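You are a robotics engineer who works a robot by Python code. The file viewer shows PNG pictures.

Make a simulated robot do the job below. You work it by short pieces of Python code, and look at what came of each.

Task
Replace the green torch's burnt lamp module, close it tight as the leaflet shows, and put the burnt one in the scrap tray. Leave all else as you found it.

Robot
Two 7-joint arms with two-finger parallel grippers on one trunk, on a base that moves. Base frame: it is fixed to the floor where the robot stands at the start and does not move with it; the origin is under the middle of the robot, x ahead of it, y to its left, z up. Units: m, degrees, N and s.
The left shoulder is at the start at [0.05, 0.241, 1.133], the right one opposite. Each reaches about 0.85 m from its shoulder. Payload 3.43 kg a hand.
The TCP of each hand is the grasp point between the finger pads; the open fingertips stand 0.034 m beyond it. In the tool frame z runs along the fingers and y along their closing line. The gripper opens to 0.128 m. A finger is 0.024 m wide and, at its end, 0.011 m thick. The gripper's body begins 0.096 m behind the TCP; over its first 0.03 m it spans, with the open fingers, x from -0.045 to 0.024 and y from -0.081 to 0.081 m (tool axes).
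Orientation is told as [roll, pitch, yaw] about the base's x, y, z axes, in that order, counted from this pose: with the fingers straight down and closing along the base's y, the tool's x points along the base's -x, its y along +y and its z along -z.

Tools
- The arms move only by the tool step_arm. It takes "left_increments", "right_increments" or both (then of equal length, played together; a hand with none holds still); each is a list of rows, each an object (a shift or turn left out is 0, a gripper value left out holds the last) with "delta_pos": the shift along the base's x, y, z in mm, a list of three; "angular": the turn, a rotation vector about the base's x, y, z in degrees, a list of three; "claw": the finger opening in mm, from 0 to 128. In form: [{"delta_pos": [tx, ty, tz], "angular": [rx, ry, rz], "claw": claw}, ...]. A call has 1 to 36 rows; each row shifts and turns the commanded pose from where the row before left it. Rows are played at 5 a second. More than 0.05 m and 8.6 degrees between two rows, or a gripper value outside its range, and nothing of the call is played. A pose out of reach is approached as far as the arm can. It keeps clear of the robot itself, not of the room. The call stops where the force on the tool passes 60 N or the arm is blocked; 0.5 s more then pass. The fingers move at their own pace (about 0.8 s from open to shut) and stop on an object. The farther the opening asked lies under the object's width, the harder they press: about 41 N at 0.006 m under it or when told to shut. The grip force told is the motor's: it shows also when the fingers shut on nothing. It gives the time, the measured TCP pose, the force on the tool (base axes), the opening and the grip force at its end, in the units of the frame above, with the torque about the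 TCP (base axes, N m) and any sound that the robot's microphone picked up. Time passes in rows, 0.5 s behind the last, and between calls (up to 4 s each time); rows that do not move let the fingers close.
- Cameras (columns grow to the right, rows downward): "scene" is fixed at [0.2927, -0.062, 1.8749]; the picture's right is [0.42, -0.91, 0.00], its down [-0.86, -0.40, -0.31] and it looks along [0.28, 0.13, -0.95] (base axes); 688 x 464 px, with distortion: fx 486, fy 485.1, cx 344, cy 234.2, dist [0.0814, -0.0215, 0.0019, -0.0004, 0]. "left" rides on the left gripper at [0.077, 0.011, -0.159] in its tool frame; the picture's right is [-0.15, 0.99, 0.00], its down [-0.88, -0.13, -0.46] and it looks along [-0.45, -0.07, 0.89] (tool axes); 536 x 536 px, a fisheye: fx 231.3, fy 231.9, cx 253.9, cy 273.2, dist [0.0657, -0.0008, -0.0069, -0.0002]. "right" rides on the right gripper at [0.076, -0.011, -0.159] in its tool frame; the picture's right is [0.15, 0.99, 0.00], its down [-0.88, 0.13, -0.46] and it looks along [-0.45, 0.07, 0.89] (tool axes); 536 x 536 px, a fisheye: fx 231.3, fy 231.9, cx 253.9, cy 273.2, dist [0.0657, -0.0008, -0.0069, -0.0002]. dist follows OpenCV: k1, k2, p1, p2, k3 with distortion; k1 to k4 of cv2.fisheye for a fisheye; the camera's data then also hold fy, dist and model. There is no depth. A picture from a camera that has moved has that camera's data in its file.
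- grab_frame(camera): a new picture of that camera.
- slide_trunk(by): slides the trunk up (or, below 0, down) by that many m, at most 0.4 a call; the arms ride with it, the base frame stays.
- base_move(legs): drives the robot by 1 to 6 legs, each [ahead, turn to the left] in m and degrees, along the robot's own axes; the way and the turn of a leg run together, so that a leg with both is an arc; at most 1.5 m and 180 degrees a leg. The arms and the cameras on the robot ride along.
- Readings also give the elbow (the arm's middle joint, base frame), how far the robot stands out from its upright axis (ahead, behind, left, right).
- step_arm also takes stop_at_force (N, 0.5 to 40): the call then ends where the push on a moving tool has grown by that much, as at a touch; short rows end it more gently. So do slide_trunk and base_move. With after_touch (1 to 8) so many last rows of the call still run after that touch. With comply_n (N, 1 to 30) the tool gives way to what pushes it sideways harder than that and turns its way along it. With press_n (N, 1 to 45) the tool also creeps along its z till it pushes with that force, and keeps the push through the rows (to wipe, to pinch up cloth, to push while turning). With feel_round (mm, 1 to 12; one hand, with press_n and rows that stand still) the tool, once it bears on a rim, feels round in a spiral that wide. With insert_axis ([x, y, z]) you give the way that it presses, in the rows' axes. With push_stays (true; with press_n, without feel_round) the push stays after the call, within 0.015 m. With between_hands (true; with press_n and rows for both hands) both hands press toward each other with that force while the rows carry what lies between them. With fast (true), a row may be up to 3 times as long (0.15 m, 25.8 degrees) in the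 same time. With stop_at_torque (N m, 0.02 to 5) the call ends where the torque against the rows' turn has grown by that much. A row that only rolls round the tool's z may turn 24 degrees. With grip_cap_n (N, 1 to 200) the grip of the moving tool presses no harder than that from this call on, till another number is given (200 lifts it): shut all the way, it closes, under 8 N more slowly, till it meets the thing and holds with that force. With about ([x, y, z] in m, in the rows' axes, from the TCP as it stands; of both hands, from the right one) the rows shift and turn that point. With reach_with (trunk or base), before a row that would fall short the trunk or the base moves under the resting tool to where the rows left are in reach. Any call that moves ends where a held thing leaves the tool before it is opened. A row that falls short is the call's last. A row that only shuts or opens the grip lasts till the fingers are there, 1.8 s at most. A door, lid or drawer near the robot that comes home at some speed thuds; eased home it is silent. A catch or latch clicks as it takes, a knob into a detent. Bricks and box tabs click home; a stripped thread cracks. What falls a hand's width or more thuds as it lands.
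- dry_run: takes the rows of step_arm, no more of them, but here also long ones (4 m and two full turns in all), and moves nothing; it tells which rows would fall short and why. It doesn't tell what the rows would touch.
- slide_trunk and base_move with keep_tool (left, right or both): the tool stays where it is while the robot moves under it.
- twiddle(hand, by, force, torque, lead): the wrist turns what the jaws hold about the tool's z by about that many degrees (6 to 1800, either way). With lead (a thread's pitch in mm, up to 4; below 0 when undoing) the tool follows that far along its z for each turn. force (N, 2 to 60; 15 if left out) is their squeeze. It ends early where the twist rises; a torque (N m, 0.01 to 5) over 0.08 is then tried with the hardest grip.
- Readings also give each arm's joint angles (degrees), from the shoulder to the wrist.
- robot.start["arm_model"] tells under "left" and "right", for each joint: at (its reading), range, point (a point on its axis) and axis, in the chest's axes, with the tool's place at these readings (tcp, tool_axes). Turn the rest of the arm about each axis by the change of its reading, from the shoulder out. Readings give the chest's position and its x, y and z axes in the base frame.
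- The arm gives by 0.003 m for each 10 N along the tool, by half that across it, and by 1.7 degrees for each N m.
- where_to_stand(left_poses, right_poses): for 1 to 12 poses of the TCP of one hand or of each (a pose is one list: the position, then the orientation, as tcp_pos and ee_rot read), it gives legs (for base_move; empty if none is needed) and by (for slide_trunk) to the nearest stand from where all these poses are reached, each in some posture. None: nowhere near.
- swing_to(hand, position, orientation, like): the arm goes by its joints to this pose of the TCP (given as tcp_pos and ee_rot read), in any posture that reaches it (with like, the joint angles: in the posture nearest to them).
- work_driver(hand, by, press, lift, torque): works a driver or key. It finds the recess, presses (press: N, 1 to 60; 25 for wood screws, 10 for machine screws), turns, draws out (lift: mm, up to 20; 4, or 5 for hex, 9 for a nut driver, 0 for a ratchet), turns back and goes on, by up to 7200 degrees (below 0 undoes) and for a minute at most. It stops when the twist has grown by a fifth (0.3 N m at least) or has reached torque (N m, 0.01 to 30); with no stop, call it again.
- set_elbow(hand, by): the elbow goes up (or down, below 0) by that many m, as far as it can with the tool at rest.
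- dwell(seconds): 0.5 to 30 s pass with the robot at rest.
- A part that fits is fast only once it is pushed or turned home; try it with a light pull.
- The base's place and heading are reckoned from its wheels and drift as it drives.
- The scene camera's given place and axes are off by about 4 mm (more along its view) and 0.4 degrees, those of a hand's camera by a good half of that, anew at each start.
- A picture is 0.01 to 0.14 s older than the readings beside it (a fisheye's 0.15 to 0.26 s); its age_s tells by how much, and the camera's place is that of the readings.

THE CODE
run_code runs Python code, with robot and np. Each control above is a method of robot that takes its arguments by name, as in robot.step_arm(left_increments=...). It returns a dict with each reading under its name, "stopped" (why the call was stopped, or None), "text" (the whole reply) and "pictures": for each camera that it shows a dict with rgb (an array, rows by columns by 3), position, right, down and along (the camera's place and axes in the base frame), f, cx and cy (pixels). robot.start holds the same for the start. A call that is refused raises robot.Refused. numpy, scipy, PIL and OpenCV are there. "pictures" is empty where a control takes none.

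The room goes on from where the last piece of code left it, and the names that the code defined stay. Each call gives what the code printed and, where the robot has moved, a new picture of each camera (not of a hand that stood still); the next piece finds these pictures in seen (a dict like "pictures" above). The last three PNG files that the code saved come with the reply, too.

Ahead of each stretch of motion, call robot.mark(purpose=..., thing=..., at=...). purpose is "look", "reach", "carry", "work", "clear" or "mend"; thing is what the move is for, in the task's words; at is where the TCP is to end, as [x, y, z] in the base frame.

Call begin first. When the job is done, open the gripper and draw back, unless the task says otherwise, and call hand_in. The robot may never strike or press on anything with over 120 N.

Request:
begin()

```text
The code runs in /workdir/runs/start0.
clock: 0.0
left_tcp_pos: [0.4328, 0.0878, 1.1725]
left_ee_rot: [0.0, 0.0, 0.1]
left_wrist_force: [-0.2, 0.7, -0.2]
left_torque: [0.01, 0.01, 0.01]
left_gripper_width: 0.128
left_gripper_force: 0.1
left_joint angles: [122.2, 20.8, -84.6, 79.4, -61.9, 110.7, -114.5]
left_elbow: [0.3003, 0.3303, 1.2926]
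right_tcp_pos: [0.3323, -0.2876, 1.0908]
right_ee_rot: [0.0, 0.1, 0.0]
right_wrist_force: [-0.2, 0.4, 0.3]
right_torque: [0.0, 0.01, -0.02]
right_gripper_width: 0.128
right_gripper_force: 0.1
right_joint angles: [-9.4, 128.4, 32.3, 118.6, -47.9, 87.1, -138.1]
right_elbow: [0.0998, -0.4776, 1.3287]
trunk travel left (down, up): [-0.304, 0.097]
robot x, y, heading: [-0.0007, -0.0001, -0.1]
stands out: [0.477, 0.28, 0.397, 0.552]
chest position: [0.0003, 0.0005, 1.1331]
chest axes: [[1.0, 0.0, 0.0], [0.0, 1.0, 0.0], [0.0, 0.0, 1.0]]
at 0 s; pictures: scene, right, left
```

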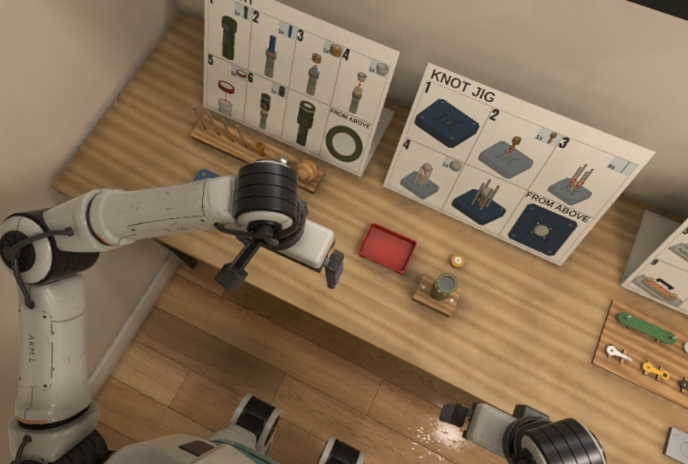

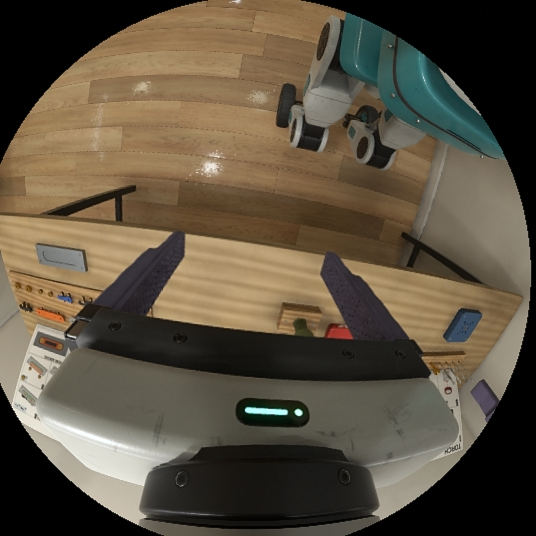

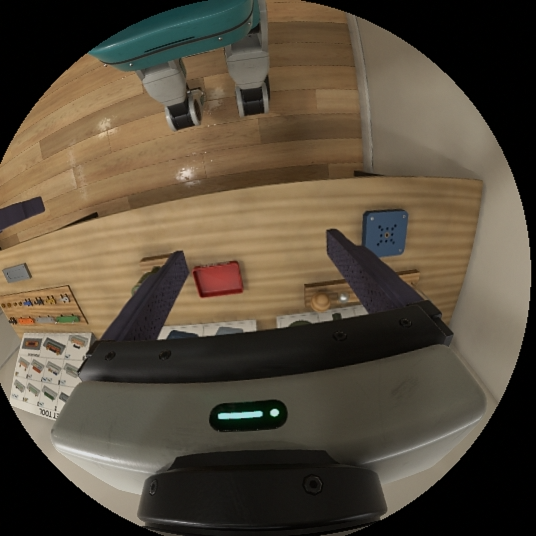

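```python
from PIL import Image
import cv2
print(robot.start.keys())
P=robot.start['pictures']
for k,v in P.items():
    print(k,{a:(b if a!='rgb' else b.shape) for a,b in v.items()})
def crop(img,box,s,name):
    im=Image.fromarray(np.asarray(img).astype(np.uint8)).crop(box)
    im=im.resize((int(im.width*s),int(im.height*s)),Image.LANCZOS); im.save(name)
crop(P['scene']['rgb'],(190,0,410,190),5,'a.png')
crop(P['scene']['rgb'],(340,200,490,330),7,'b.png')
print(robot.start['arm_model'])
import os; print(os.listdir('.'))
```

```text
dict_keys(['stopped', 'text', 'clock', 'left_tcp_pos', 'left_ee_rot', 'left_wrist_force', 'left_torque', 'left_gripper_width', 'left_gripper_force', 'left_joint angles', 'left_elbow', 'right_tcp_pos', 'right_ee_rot', 'right_wrist_force', 'right_torque', 'right_gripper_width', 'right_gripper_force', 'right_joint angles', 'right_elbow', 'trunk travel left (down, up)', 'robot x, y, heading', 'stands out', 'chest position', 'chest axes', 'pictures', 'arm_model'])
scene {'position': array([ 0.2927, -0.062 ,  1.8749]), 'right': array([ 0.4224, -0.9064,  0.    ]), 'down': array([-0.8624, -0.4019, -0.3078]), 'along': array([ 0.279 ,  0.13  , -0.9515]), 'f': 486.0, 'cx': 344.0, 'cy': 234.2, 'fy': 485.1, 'dist': array([ 0.0814, -0.0215,  0.0019, -0.0004,  0.    ]), 'model': 'radial', 'age_s': 0.08, 'rgb': (464, 688, 3)}
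right {'position': array([ 0.2555, -0.2992,  1.2506]), 'right': array([-0.1462,  0.9892,  0.002 ]), 'down': array([0.8804, 0.1292, 0.4562]), 'along': array([ 0.451 ,  0.0685, -0.8898]), 'f': 231.3, 'cx': 253.9, 'cy': 273.2, 'fy': 231.9, 'dist': array([ 0.0657, -0.0008, -0.0069, -0.0002]), 'model': 'fisheye', 'age_s': 0.206, 'rgb': (536, 536, 3)}
left {'position': array([0.3552, 0.0981, 1.331 ]), 'right': array([ 1.455e-01,  9.894e-01, -7.000e-04]), 'down': array([ 0.8803, -0.1292,  0.4565]), 'along': array([ 0.4516, -0.0671, -0.8898]), 'f': 231.3, 'cx': 253.9, 'cy': 273.2, 'fy': 231.9, 'dist': array([ 0.0657, -0.0008, -0.0069, -0.0002]), 'model': 'fisheye', 'age_s': 0.247, 'rgb': (536, 536, 3)}
{'left': {'at': [122.19, 20.79, -84.58, 79.45, -61.89, 110.73, -114.55], 'range': [[-66.0, 170.0], [-23.0, 147.0], [-147.0, 147.0], [2.0, 144.0], [-164.0, 164.0], [-115.0, 115.0], [-172.0, 172.0]], 'point': [[0.05, 0.1768, 0.0], [0.05, 0.2412, 0.0], [0.1236, 0.2742, 0.0463], [0.3002, 0.3326, 0.1598], [0.3523, 0.2614, 0.2026], [0.4317, 0.088, 0.275], [0.4317, 0.0879, 0.22]], 'axis': [[0.0, -1.0, 0.0], [-0.5328, 0.0, 0.8463], [-0.7912, -0.3549, -0.4981], [0.5588, -0.0883, -0.8246], [-0.3894, 0.85, -0.3548], [0.9091, 0.4165, 0.0001], [-0.0004, 0.0008, 1.0]], 'slides': [False, False, False, False, False, False, False], 'tcp': [0.4318, 0.0878, 0.039], 'tool_axes': [[-1.0, -0.0012, -0.0004], [-0.0012, 1.0, -0.0008], [0.0004, -0.0008, -1.0]]}, 'right': {'at': [-9.39, 128.37, 32.29, 118.59, -47.9, 87.05, -138.14], 'range': [[-66.0, 170.0], [-23.0, 147.0], [-147.0, 147.0], [2.0, 144.0], [-164.0, 164.0], [-115.0, 115.0], [-172.0, 172.0]], 'point': [[0.05, -0.1767, 0.0], [0.05, -0.2411, 0.0], [0.0594, -0.3141, 0.057], [0.0994, -0.4776, 0.1954], [0.1813, -0.4242, 0.2038], [0.333, -0.2883, 0.1934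], [0.333, -0.2882, 0.1384]], 'axis': [[0.0, -1.0, 0.0], [-0.9866, 0.0, 0.1631], [0.1013, -0.784, 0.6125], [-0.4189, 0.5248, 0.741], [0.7439, 0.6663, -0.0514], [-0.6672, 0.7449, 0.0], [0.0, 0.0, -1.0]], 'slides': [False, False, False, False, False, False, False], 'tcp': [0.333, -0.2882, -0.0426], 'tool_axes': [[-1.0, 0.0001, 0.0], [0.0001, 1.0, 0.0], [0.0, 0.0, -1.0]]}}
['now.json', '.link', '.new', 'a.png', '.mark', '.shown', 'printed.txt', 'pics', 'b.png']
at 0 s; pictures: a.png, b.png
```

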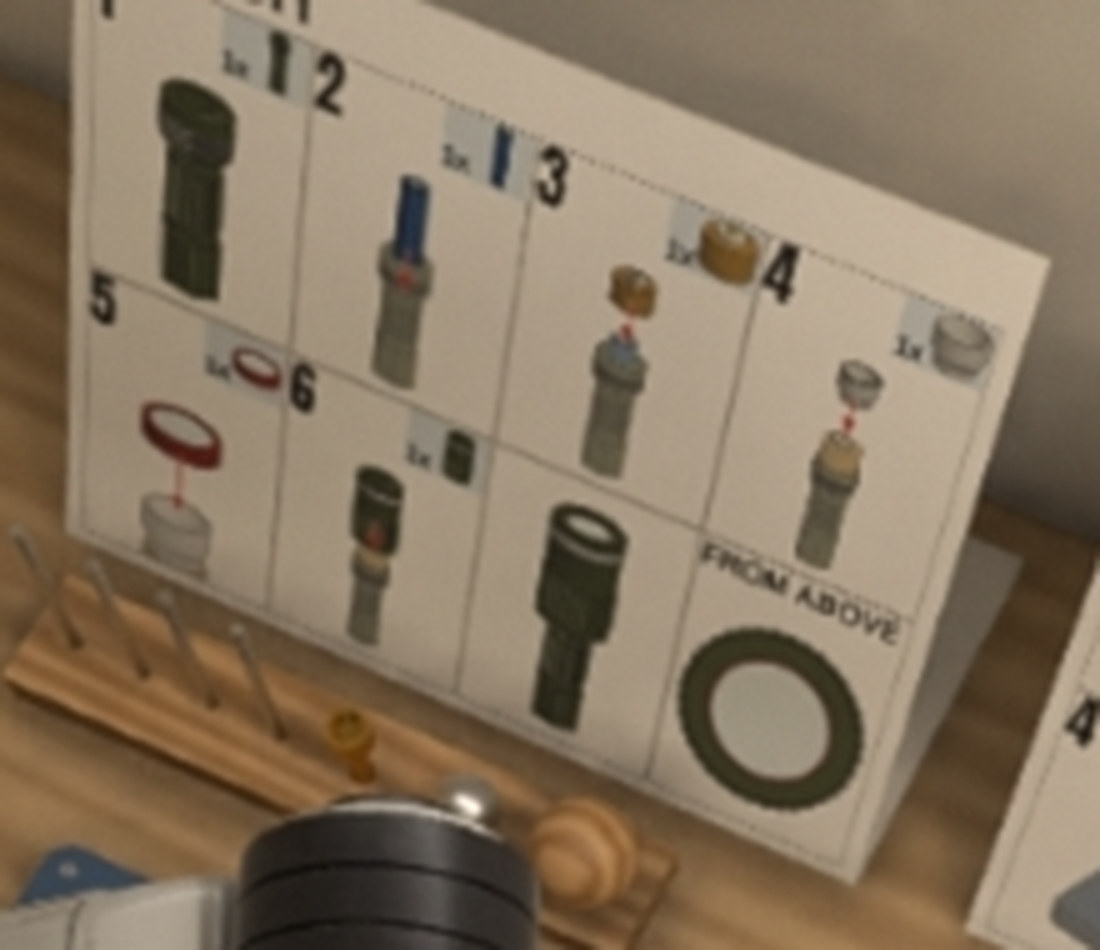

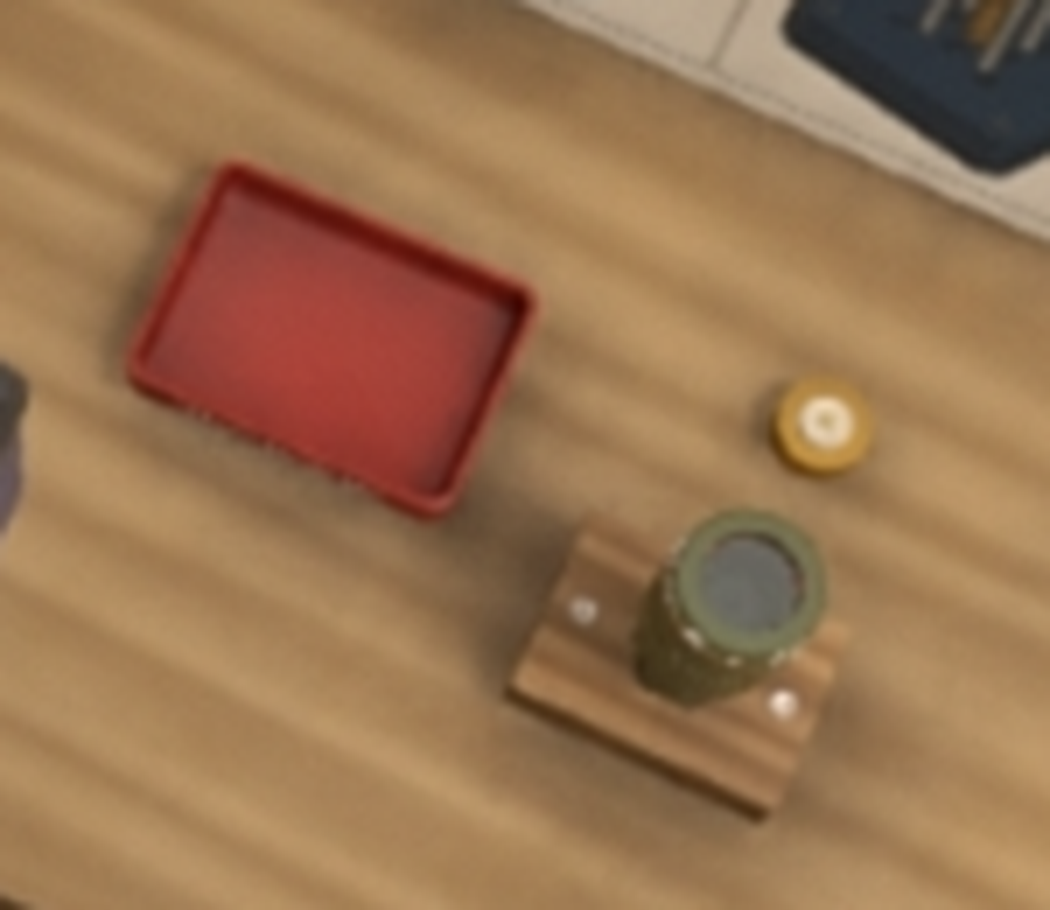

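```python
def ray(c,u,v):
    K=np.array([[c['f'],0,c['cx']],[0,c['fy'],c['cy']],[0,0,1.]])
    p=np.array([[[u,v]]],dtype=np.float64)
    if c['model']=='fisheye':
        q=cv2.fisheye.undistortPoints(p,K,np.array(c['dist']).reshape(4,1))[0,0]
    else:
        q=cv2.undistortPoints(p,K,np.array(c['dist']))[0,0]
    d=q[0]*np.array(c['right'])+q[1]*np.array(c['down'])+np.array(c['along'])
    return np.array(c['position']),d/np.linalg.norm(d)
def proj(c,X):
    X=np.atleast_2d(np.array(X,float))-np.array(c['position'])
    R=np.array([c['right'],c['down'],c['along']])
    Y=X@R.T
    if c['model']=='fisheye':
        r=np.hypot(Y[:,0],Y[:,1]); th=np.arctan2(r,Y[:,2]); k=c['dist']
        td=th*(1+k[0]*th**2+k[1]*th**4+k[2]*th**6+k[3]*th**8)
        s=td/np.maximum(r,1e-12)
        return np.c_[c['f']*Y[:,0]*s+c['cx'],c['fy']*Y[:,1]*s+c['cy']]
    K=np.array([[c['f'],0,c['cx']],[0,c['fy'],c['cy']],[0,0,1.]])
    return cv2.projectPoints(Y.reshape(-1,1,3),np.zeros(3),np.zeros(3),K,np.array(c['dist']))[0].reshape(-1,2)
def onz(c,u,v,z):
    o,d=ray(c,u,v); return o+d*(z-o[2])/d[2]
def tri(obs):
    A=np.zeros((3,3));b=np.zeros(3);rs=[]
    for c,u,v in obs:
        o,d=ray(c,u,v);M=np.eye(3)-np.outer(d,d);A+=M;b+=M@o;rs.append((o,M))
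    X=np.linalg.solve(A,b)
    return X,[float(np.linalg.norm(M@(X-o))) for o,M in rs]
np.set_printoptions(precision=4,suppress=True)
def avg(cam,n=6):
    fr=[robot.grab_frame(camera=cam)['pictures'][cam] for i in range(n)]
    c=dict(fr[-1]); c['rgb']=np.mean([f['rgb'].astype(float) for f in fr],0)
    print('diff',np.abs(fr[0]['rgb'].astype(float)-fr[-1]['rgb']).mean())
    return c
S0=avg('scene');R0=avg('right');L0=avg('left')
def gcrop(img,box,s,name,step=10,gamma=1.0,pts=None,curves=None):
    from PIL import ImageDraw
    a=np.clip(np.asarray(img,float),0,255)
    a=255*(a/255)**gamma
    x0,y0,x1,y1=box
    a=a[y0:y1,x0:x1].astype(np.float32)
    a=cv2.resize(a,None,fx=s,fy=s,interpolation=cv2.INTER_CUBIC)
    im=Image.fromarray(np.clip(a,0,255).astype(np.uint8))
    d=ImageDraw.Draw(im)
    T=lambda u,v:((u-x0+0.5)*s-0.5,(v-y0+0.5)*s-0.5)
    for u in range((x0//step+1)*step,x1,step):
        X=T(u,0)[0]; d.line([(X,0),(X,8)],fill=(0,255,255)); d.text((X+2,8),str(u),fill=(0,255,255))
    for v in range((y0//step+1)*step,y1,step):
        Y=T(0,v)[1]; d.line([(0,Y),(8,Y)],fill=(0,255,255)); d.text((10,Y-5),str(v),fill=(0,255,255))
    if pts is not None:
        for u,v in pts:
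            X,Y=T(u,v); d.ellipse([X-2,Y-2,X+2,Y+2],fill=(255,0,255))
    if curves is not None:
        cols=[(255,0,255),(0,255,255),(255,255,0),(0,255,0),(255,80,80),(80,80,255)]
        for i,cv in enumerate(curves):
            d.line([T(u,v) for u,v in cv],fill=cols[i%6])
    if name: im.save(name)
    return im
gcrop(R0['rgb'],(260,280,380,360),9,'a.png')
gcrop(L0['rgb'],(120,230,260,320),8,'b.png')
gcrop(S0['rgb'],(350,210,480,325),8,'c.png')
```

```text
diff 0.8319853064020315
diff 3.3779319354718944
diff 3.024137706987451
at 0 s; pictures: a.png, b.png, c.png
```

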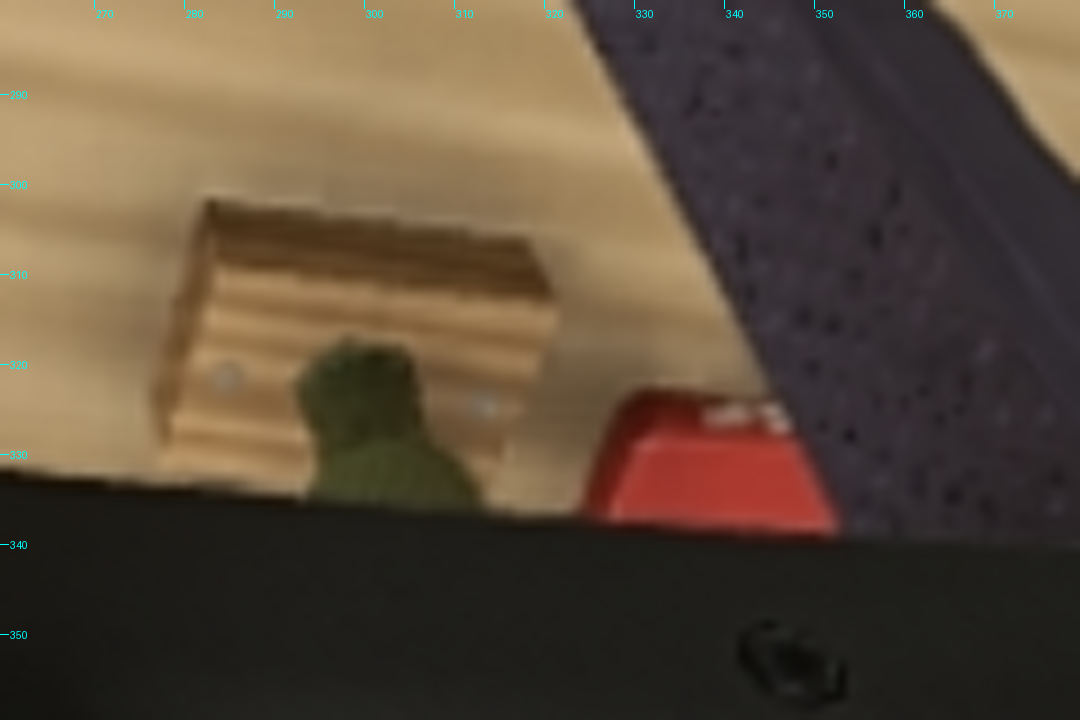

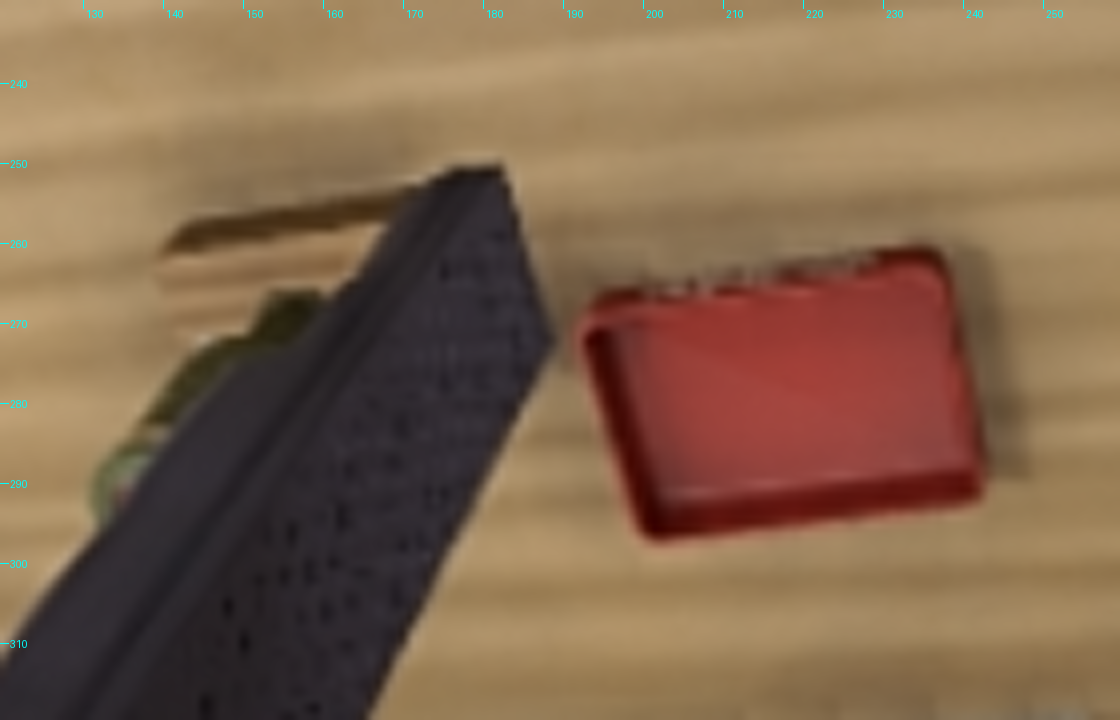

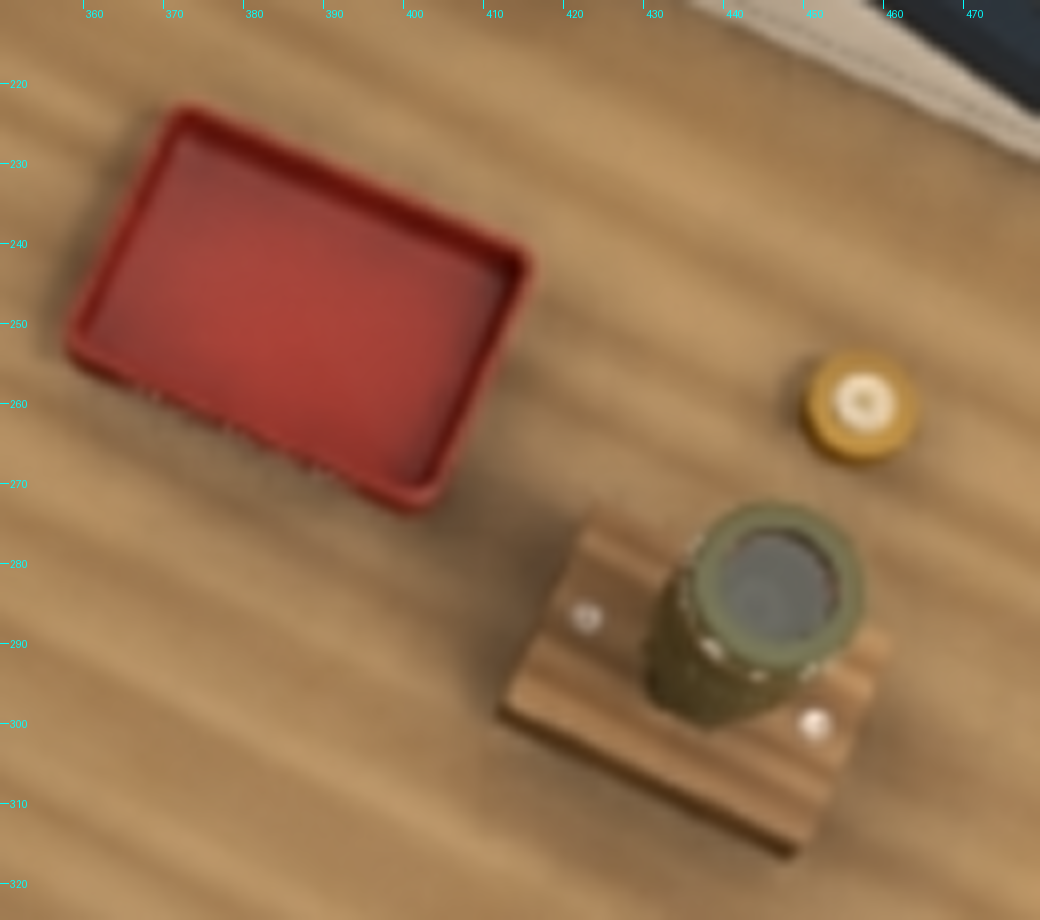

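```python
print('screw R',tri([(S0,451.3,300),(R0,284.7,321.3)]))
print('screw L',tri([(S0,422.8,286.7),(R0,313.3,324.5)]))
print('stand front right bottom',tri([(S0,448.5,317),(R0,282.5,301.5),(L0,142.5,257.5)]))
print('stand front left bottom',tri([(S0,411.5,299),(R0,318,306)]))
print('stand front right top',tri([(S0,450,314.5),(R0,283,308.5),(L0,139,261.5)]))
print('tray FR',tri([(S0,403,274),(L0,191.5,269.5)]))
print('tray FL',tri([(S0,357.5,253),(L0,238,263)]))
print('tray BL',tri([(S0,372,222),(L0,243,292)]))
print('tray BR',tri([(S0,417,241),(L0,200,298)]))
print('top',tri([(S0,446.7,282.5),(L0,142,290)]))
gcrop(S0['rgb'],(195,0,305,130),8,'a.png',gamma=0.7)
gcrop(S0['rgb'],(285,25,405,180),7,'b.png',gamma=0.7)
gcrop(S0['rgb'],(0,0,688,464),2,'c.png',step=50)
```

```text
screw R (array([ 0.5525, -0.1877,  0.8676]), [0.0009380200485937874, 0.000938020048593753])
screw L (array([ 0.5531, -0.1236,  0.8688]), [0.000733387509708035, 0.0007333875097080287])
stand front right bottom (array([ 0.5198, -0.1982,  0.8462]), [0.00194220545660528, 0.0014854115159012723, 0.0013588505093003926])
stand front left bottom (array([ 0.526 , -0.1134,  0.836 ]), [0.0001786965083699915, 0.00017869650836989528])
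stand front right top (array([ 0.5215, -0.1978,  0.8676]), [0.002859131517818684, 0.0013047098995409095, 0.0017896076432962623])
tray FR (array([ 0.5596, -0.0752,  0.8699]), [0.0002251849608230445, 0.0002251849608231738])
tray FL (array([0.5628, 0.0316, 0.8627]), [0.00030957041707009624, 0.00030957041707016807])
tray BL (array([0.6399, 0.031 , 0.8631]), [0.0016938568441793383, 0.0016938568441792054])
tray BR (array([ 0.6391, -0.075 ,  0.8686]), [0.001599526674877164, 0.0015995266748773474])
top (array([ 0.5522, -0.1569,  0.96  ]), [0.0038094049526130095, 0.0038094049526131773])
at 0 s; pictures: a.png, b.png, c.png
```

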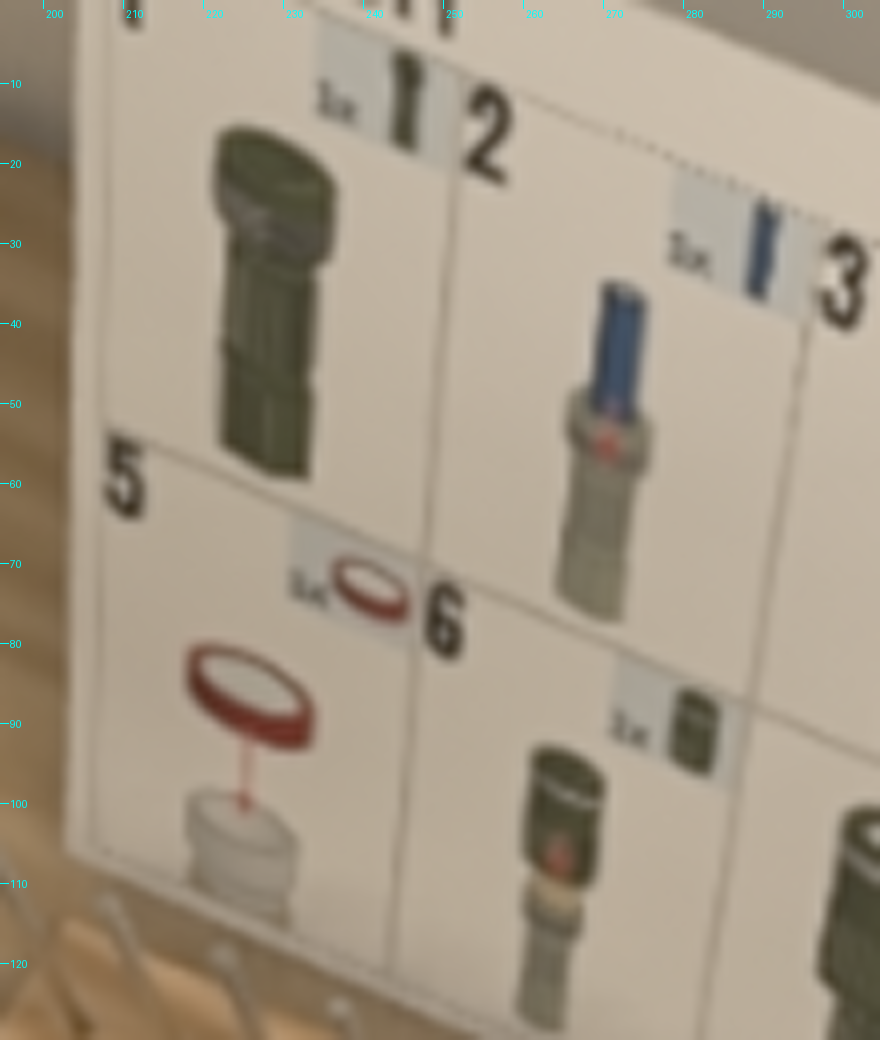

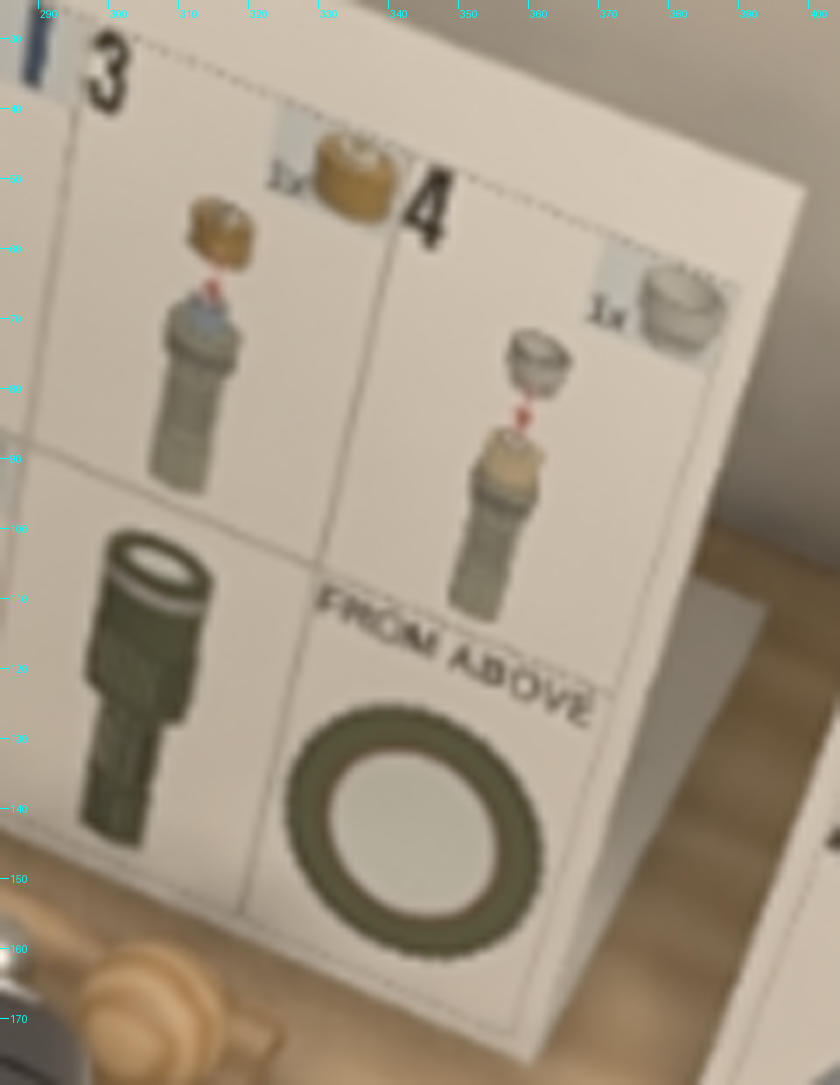

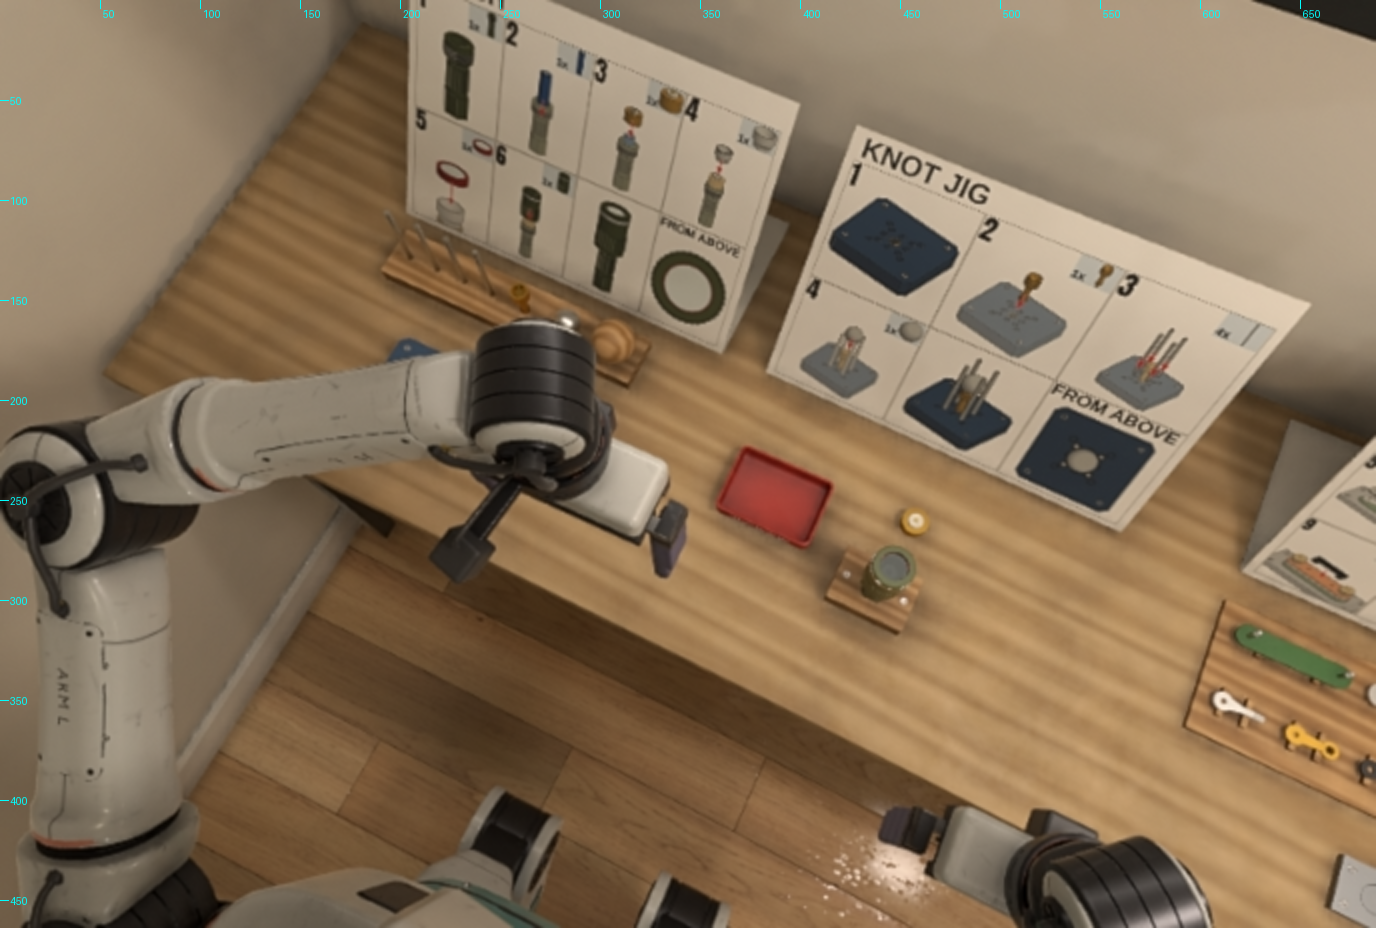

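```python
zt=0.843
BL=onz(S0,202.5,106,zt);BR=onz(S0,360.5,176.3,zt)
ex=(BR-BL);W=np.linalg.norm(ex);ex/=W
o,d=ray(S0,399.5,51); t=np.dot(BR-o,ex)/np.dot(d,ex); TR=o+t*d
ey=TR-BR;H=np.linalg.norm(ey);ey/=H
print(BL,BR,TR,W,H)
S1=avg('scene',12)
sc=3200
uu,vv=np.meshgrid(np.arange(int(W*sc)),np.arange(int(H*sc)))
X=BL+uu.reshape(-1,1)/sc*ex+(H-vv.reshape(-1,1)/sc)*ey
pp=proj(S1,X).astype(np.float32)
im=cv2.remap(S1['rgb'].astype(np.float32),pp[:,0].reshape(uu.shape),pp[:,1].reshape(uu.shape),cv2.INTER_LANCZOS4)
bl=cv2.GaussianBlur(im,(0,0),7)
im=im+1.2*(im-bl)
Image.fromarray((255*(np.clip(im,0,255)/255)**0.75).astype(np.uint8)).save('a.png')
for z in (0.95,0.96,0.97,0.98): print(z,onz(S0,446.7,282.5,z))
for z in (0.855,0.86,0.865): print('spare',z,onz(S0,457.6,259.8,z))
print('knot leaflet',onz(S0,383,186,zt),onz(S0,560,265,zt))
print('table edge',onz(S0,350,338,zt),onz(S0,480,397,zt))
print('board',onz(S0,592,362,zt),onz(S0,612,300,zt))
```

```text
[0.7465 0.5258 0.843 ] [0.7396 0.104  0.843 ] [0.89   0.1016 1.1056] 0.4218213865836549 0.30258981998145856
diff 0.8326734161988774
0.95 [ 0.5588 -0.1566  0.95  ]
0.96 [ 0.5559 -0.1556  0.96  ]
0.97 [ 0.553  -0.1546  0.97  ]
0.98 [ 0.5501 -0.1536  0.98  ]
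spare 0.855 [ 0.6427 -0.1695  0.855 ]
spare 0.86 [ 0.641 -0.169  0.86 ]
spare 0.865 [ 0.6393 -0.1684  0.865 ]
knot leaflet [0.7392 0.0469 0.843 ] [ 0.729  -0.3724  0.843 ]
table edge [ 0.3947 -0.0283  0.843 ] [ 0.4012 -0.3095  0.843 ]
board [ 0.5612 -0.4875  0.843 ] [ 0.7013 -0.4902  0.843 ]
at 0 s; pictures: a.png
```

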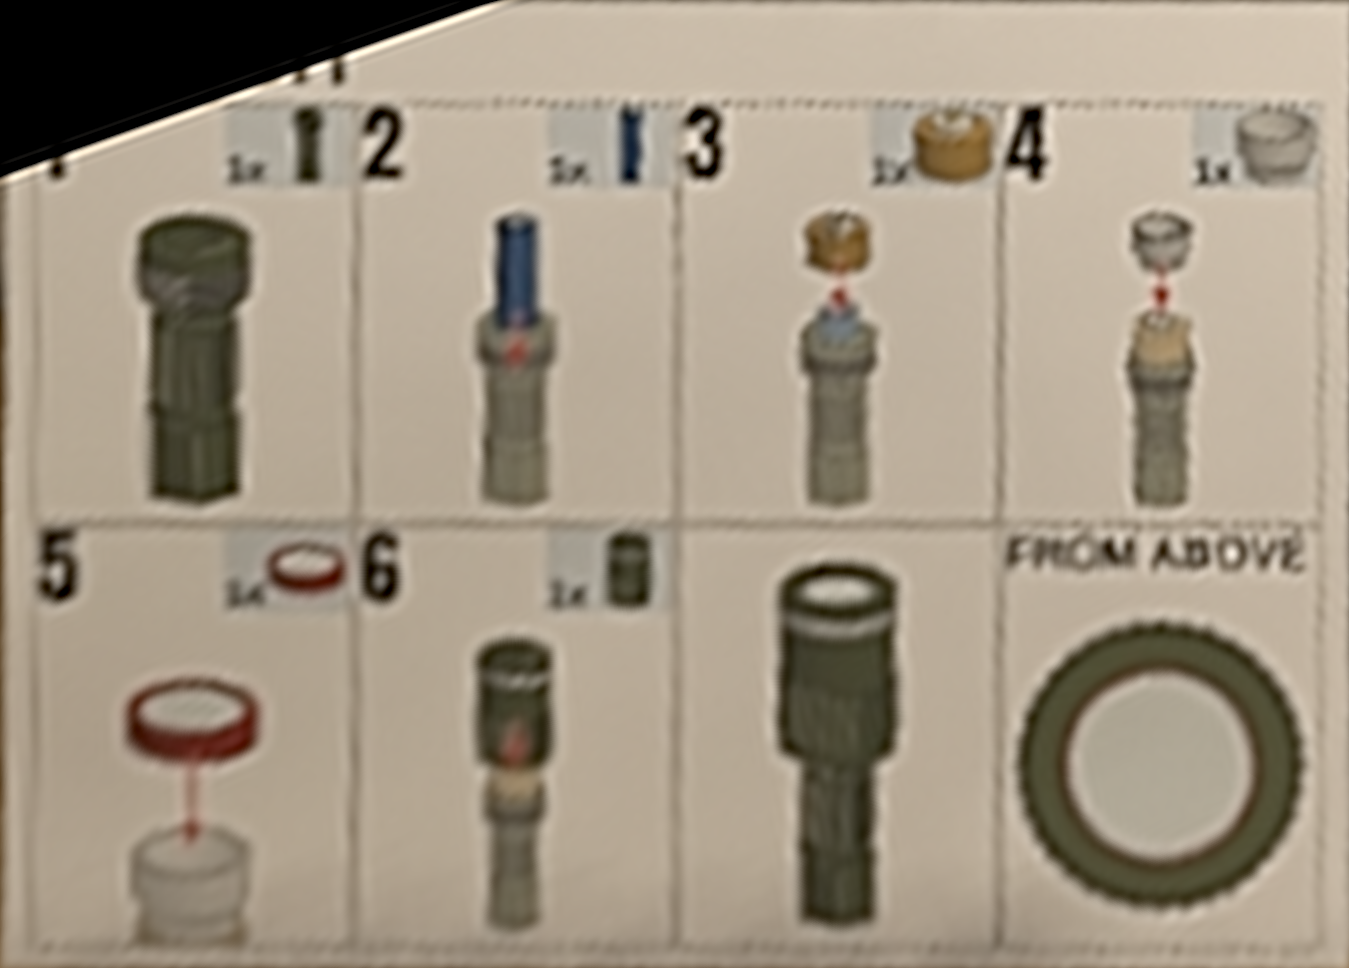

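```python
from scipy.spatial.transform import Rotation as Rot
from scipy.interpolate import CubicSpline
last=robot.start
def show(r,h='right'):
    print('t',r['clock'],'stop',r['stopped'],'pos',r[h+'_tcp_pos'],'rot',r[h+'_ee_rot'],'F',r[h+'_wrist_force'],'T',r[h+'_torque'],'w',r[h+'_gripper_width'],'g',r[h+'_gripper_force'],'q',r[h+'_joint angles'])
def Rof(rpy): return Rot.from_euler('xyz',rpy,degrees=True)
def blend(pts,rad=0.03):
    pts=[np.array(p,float) for p in pts]; out=[pts[0]]
    for i in range(1,len(pts)-1):
        a,b,c=pts[i-1],pts[i],pts[i+1]
        la,lc=np.linalg.norm(a-b),np.linalg.norm(c-b)
        r=min(rad,la*0.5,lc*0.5)
        p,q=b+(a-b)/la*r,b+(c-b)/lc*r
        for t in np.linspace(0,1,12): out.append((1-t)**2*p+2*t*(1-t)*b+t*t*q)
    out.append(pts[-1]); return np.array(out)
def plan(way,rpy=None,claw=None,v=0.15,h='right',rad=0.03,n=None,rotspan=(0,1),clawspan=(0,0.7),p0=None,r0=None):
    p0=np.array(last[h+'_tcp_pos'] if p0 is None else p0,float); R0_=Rof(last[h+'_ee_rot'] if r0 is None else r0)
    path=blend([p0]+list(way),rad); s=np.r_[0,np.cumsum(np.linalg.norm(np.diff(path,axis=0),axis=1))]
    rv=np.zeros(3) if rpy is None else (Rof(rpy)*R0_.inv()).as_rotvec(degrees=True)
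    if n is None: n=int(max(2,np.ceil(s[-1]/(v*0.2)*1.0)+1,np.ceil(s[-1]*1.58/0.048),np.ceil(np.linalg.norm(rv)*1.58/8.3/(rotspan[1]-rotspan[0]))))
    tt=np.linspace(0,1,n+1); f=(1-np.cos(np.pi*tt))/2
    Pp=np.c_[[np.interp(f*s[-1],s,path[:,k]) for k in range(3)]].T
    fr=(1-np.cos(np.pi*np.clip((tt-rotspan[0])/(rotspan[1]-rotspan[0]),0,1)))/2
    w0=last[h+'_gripper_width']*1000
    rows=[]
    for i in range(n):
        row={'delta_pos':[float(x) for x in (Pp[i+1]-Pp[i])*1000],'angular':[float(x) for x in rv*(fr[i+1]-fr[i])]}
        if claw is not None and tt[i+1]>=clawspan[0]: row['claw']=float(claw)
        rows.append(row)
    return rows
def step(rows,h='right',**kw):
    global last
    last=robot.step_arm(**{h+'_increments':rows},**kw); show(last,h)
    for l in last['text'].split('\n'):
        if 'sound' in l.lower() or 'heard' in l.lower(): print(l)
    return last
rows=plan([[0.553,-0.156,1.04]],[0,0,0],claw=76)
print(len(rows),robot.dry_run(right_increments=rows)['text'])
for p in ([0.553,-0.156,0.96],[0.641,-0.169,0.88],[0.60,-0.022,0.885],[0.52,-0.30,0.88]):
    print(robot.dry_run(right_increments=rows+plan([p],None,p0=[0.553,-0.156,1.04],n=2))['text'])
```

```text
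10 right hand would fall short: row 8, 9, 10 (row 8: joint 1, 2 at its end (1 is at the shoulder); short by 0.028 m and 0.0 degrees; another posture of the arm reaches the last pose; with reach_with the robot looks for a place from which the rows are in reach)
right hand would fall short: row 8, 9, 10 (row 8: joint 1, 2 at its end (1 is at the shoulder); short by 0.028 m and 0.0 degrees; another posture of the arm reaches the last pose; with reach_with the robot looks for a place from which the rows are in reach)
right hand would fall short: row 8, 9, 10, 11, 12 (row 8: joint 1, 2 at its end (1 is at the shoulder); short by 0.028 m and 0.0 degrees; another posture of the arm reaches the last pose; with reach_with the robot looks for a place from which the rows are in reach)
right hand would fall short: row 8, 9, 10, 11, 12 (row 8: joint 1, 2 at its end (1 is at the shoulder); short by 0.028 m and 0.0 degrees; another posture of the arm reaches the last pose; with reach_with the robot looks for a place from which the rows are in reach)
right hand would fall short: row 8, 9, 10, 11 (row 8: joint 1, 2 at its end (1 is at the shoulder); short by 0.028 m and 0.0 degrees; another posture of the arm reaches the last pose; with reach_with the robot looks for a place from which the rows are in reach)
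at 0 s; pictures: scene
```

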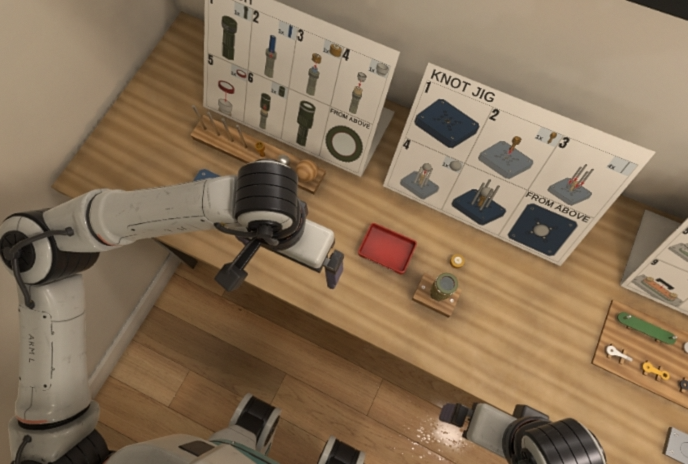

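```python
from scipy.optimize import least_squares
AM=robot.start['arm_model']
def fk(q,h='right'):
    m=AM[h]; R=np.eye(3); t=np.zeros(3); pts=[]
    for i in range(7):
        a=np.array(m['axis'][i]);a=a/np.linalg.norm(a);p=np.array(m['point'][i])
        pts.append(R@p+t)
        Ri=Rot.from_rotvec(a*np.radians(q[i]-m['at'][i])).as_matrix()
        t=R@(p-Ri@p)+t; R=R@Ri
    return R@np.array(m['tcp'])+t, R@np.array(m['tool_axes']).T, np.array(pts)
T0=np.diag([-1.,1,-1])
def ik(p,rpy,q0,h='right',chest=(0,0,1.133),w=1e-4):
    rg=np.array(AM[h]['range']); Rt=Rof(rpy).as_matrix()@T0; q0=np.array(q0,float)
    def f(q):
        x,R,_=fk(q,h)
        return np.r_[(x+chest-p)*10,Rot.from_matrix(R@Rt.T).as_rotvec(),w*(q-q0)]
    s=least_squares(f,np.clip(q0,rg[:,0]+1,rg[:,1]-1),bounds=(rg[:,0],rg[:,1]))
    return s.x,np.linalg.norm(s.fun[:6]),fk(s.x,h)[2][3]+chest
rng=np.random.default_rng(0); rg=np.array(AM['right']['range'])
sol=[]
for i in range(60):
    q,e,el=ik(np.array([0.553,-0.156,1.04]),[0,0,0],rng.uniform(rg[:,0],rg[:,1]),w=1e-6)
    if e<1e-3: sol.append((np.minimum(q-rg[:,0],rg[:,1]-q).min(),q,el))
sol.sort(key=lambda s:-s[0])
for s in sol[:25]: print(round(s[0]),np.round(s[1]),s[2])
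poses=[[0.553,-0.156,1.06,0,0,0],[0.553,-0.156,0.95,0,0,0],[0.641,-0.169,0.878,0,0,0],[0.641,-0.169,1.0,0,0,0],[0.60,-0.022,0.885,0,0,0],[0.52,-0.30,0.88,0,0,0]]
print(robot.where_to_stand(right_poses=poses)['text'])
```

```text
28 [ 121.   20. -119.   67.  124.  -87.   39.] [ 0.3086 -0.331   1.28  ]
27 [ 120.   21. -117.   67.  -58.   88. -141.] [ 0.3103 -0.3336  1.2753]
24 [ 118.   22. -112.   67.  -63.   91. -139.] [ 0.3147 -0.339   1.2631]
21 [ 114.   23. -105.   67.  112.  -94.   42.] [ 0.32   -0.3438  1.2475]
21 [ 114.   23. -104.   67.  112.  -94.   43.] [ 0.3205 -0.3442  1.2459]
20 [ 125.   18. -127.   67.  -50.   84. -144.] [ 0.302  -0.3203  1.2967]
20 [ 125.   18. -127.   67.  -50.   84. -144.] [ 0.302  -0.3203  1.2967]
18 [111.  23. -99.  67. 108. -97.  43.] [ 0.3242 -0.3465  1.2344]
18 [ 110.   24.  -98.   67.  -73.   97. -136.] [ 0.3248 -0.3469  1.2321]
18 [110.  24. -98.  67. 107. -97.  44.] [ 0.3251 -0.3469  1.2313]
17 [ 109.   24.  -97.   67.  -74.   98. -136.] [ 0.326  -0.3474  1.2282]
15 [ 108.   24.  -94.   67.  104. -100.   44.] [ 0.3281 -0.3479  1.2213]
13 [ 105.   24.  -89.   67.  -80.  102. -135.] [ 0.3314 -0.3482  1.2096]
13 [ 105.   24.  -88.   67.  100. -102.   45.] [ 0.3317 -0.3481  1.2089]
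12 [ 104.   24.  -87.   67.  -81.  103. -135.] [ 0.3324 -0.3481  1.2061]
4 [  96.   22.  -72.   67.  -92.  111. -135.] [ 0.3415 -0.342   1.1705]
3 [  95.   22.  -71.   67.  -94.  112. -135.] [ 0.3424 -0.3408  1.1667]
0 [  92.   21.  -64.   67.   81. -115.   45.] [ 0.3456 -0.3351  1.1524]
0 [  92.   21.  -64.   67.   81. -115.   45.] [ 0.3456 -0.3349  1.1521]
0 [  92.   21.  -64.   67.   81. -115.   45.] [ 0.3456 -0.3349  1.1521]
0 [  92.   21.  -64.   67.  -99.  115. -135.] [ 0.3456 -0.335   1.152 ]
0 [  92.   21.  -64.   67.   81. -115.   45.] [ 0.3456 -0.3349  1.1521]
0 [  92.   21.  -64.   67.   81. -115.   45.] [ 0.3456 -0.3349  1.1521]
0 [  92.   21.  -64.   67.   81. -115.   45.] [ 0.3456 -0.3349  1.1521]
0 [  92.   21.  -64.   67.   81. -115.   45.] [ 0.3456 -0.3349  1.1521]
legs: [[0.15, 0.0]]
by: 0.0
at 0 s; pictures: scene
```

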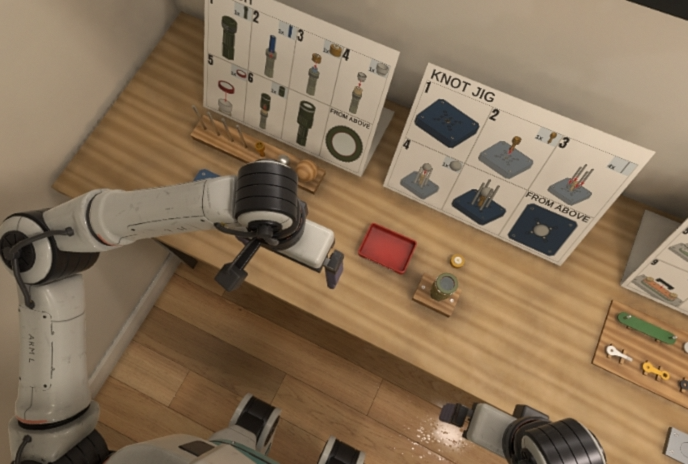

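```python
def stand(a,t):
    tr=np.radians(t)
    return (np.array([a,0,1.133]) if abs(t)<1e-6 else np.array([a/tr*np.sin(tr),a/tr*(1-np.cos(tr)),1.133]))
def best(p,a,t,yaw=0):
    c=stand(a,t); pl=Rof([0,0,-t]).apply(np.array(p)-c)
    Rt=Rof([0,0,yaw-t]).as_matrix()@T0
    def f(q):
        x,R,_=fk(q); m=np.minimum(q-rg[:,0],rg[:,1]-q)
        return np.r_[(x-pl)*100,10*Rot.from_matrix(R@Rt.T).as_rotvec(),0.1*np.exp(-m[:6]/10)]
    s=least_squares(f,AM['right']['at'],bounds=(rg[:,0],rg[:,1]),max_nfev=80)
    q=s.x
    return (np.minimum(q-rg[:,0],rg[:,1]-q)[:6].min() if np.linalg.norm(s.fun[:6])<0.05 else -1),q
for a,t in [(0.15,0),(0.12,10),(0.1,15),(0.1,20),(0.08,25),(0.05,25),(0,30)]:
    r=[best(p[:3],a,t) for p in poses]
    print(a,t,[round(x[0]) for x in r],np.round(r[1][1]))
print('wheel fronts',onz(S0,262,397,0.08),onz(S0,346,440,0.08))
gcrop(R0['rgb'],(250,0,536,260),3,'a.png',step=20)
gcrop(L0['rgb'],(60,0,330,240),3,'b.png',step=20)
for z in (0.5,0.6,0.7,0.8,0.9):
    print(z,onz(L0,130,70,z),onz(L0,230,48,z),onz(R0,385,110,z),onz(R0,440,135,z))
```

```text
0.15 0 [5, 4, -1, 0, -1, 21] [ -57.  143.   61.  114.  -69.   74. -113.]
0.12 10 [17, 16, 7, 11, -1, 20] [ -47.  131.   48.  117.  -69.   73. -115.]
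0.1 15 [21, 21, 11, 16, -1, 21] [ -42.  126.   42.  117.  -69.   73. -116.]
0.1 20 [25, 22, 18, 23, 4, 18] [ -33.  118.   33.  122.  -72.   76. -115.]
0.08 25 [26, 23, 24, 27, 9, 19] [ -22.  112.   23.  121.  -73.   79. -117.]
0.05 25 [26, 29, 19, 23, 6, 25] [ -29.  116.   27.  115.  -71.   77. -120.]
0 30 [26, 33, 18, 23, 8, 32] [ -27.  114.   23.  107.  -72.   78. -124.]
wheel fronts [0.1613 0.19   0.08  ] [ 0.1608 -0.1311  0.08  ]
0.5 [-0.0787 -0.279   0.5   ] [-0.0554  0.0785  0.5   ] [-0.0089  0.0906  0.5   ] [-0.0091  0.3364  0.5   ]
0.6 [-0.0265 -0.2336  0.6   ] [-0.006   0.0809  0.6   ] [0.0263 0.0387 0.6   ] [0.0261 0.2517 0.6   ]
0.7 [ 0.0257 -0.1882  0.7   ] [0.0434 0.0832 0.7   ] [ 0.0615 -0.0133  0.7   ] [0.0614 0.1671 0.7   ]
0.8 [ 0.078  -0.1429  0.8   ] [0.0928 0.0856 0.8   ] [ 0.0968 -0.0652  0.8   ] [0.0966 0.0824 0.8   ]
0.9 [ 0.1302 -0.0975  0.9   ] [0.1422 0.0879 0.9   ] [ 0.132  -0.1171  0.9   ] [ 0.1319 -0.0023  0.9   ]
at 0 s; pictures: a.png, b.png
```

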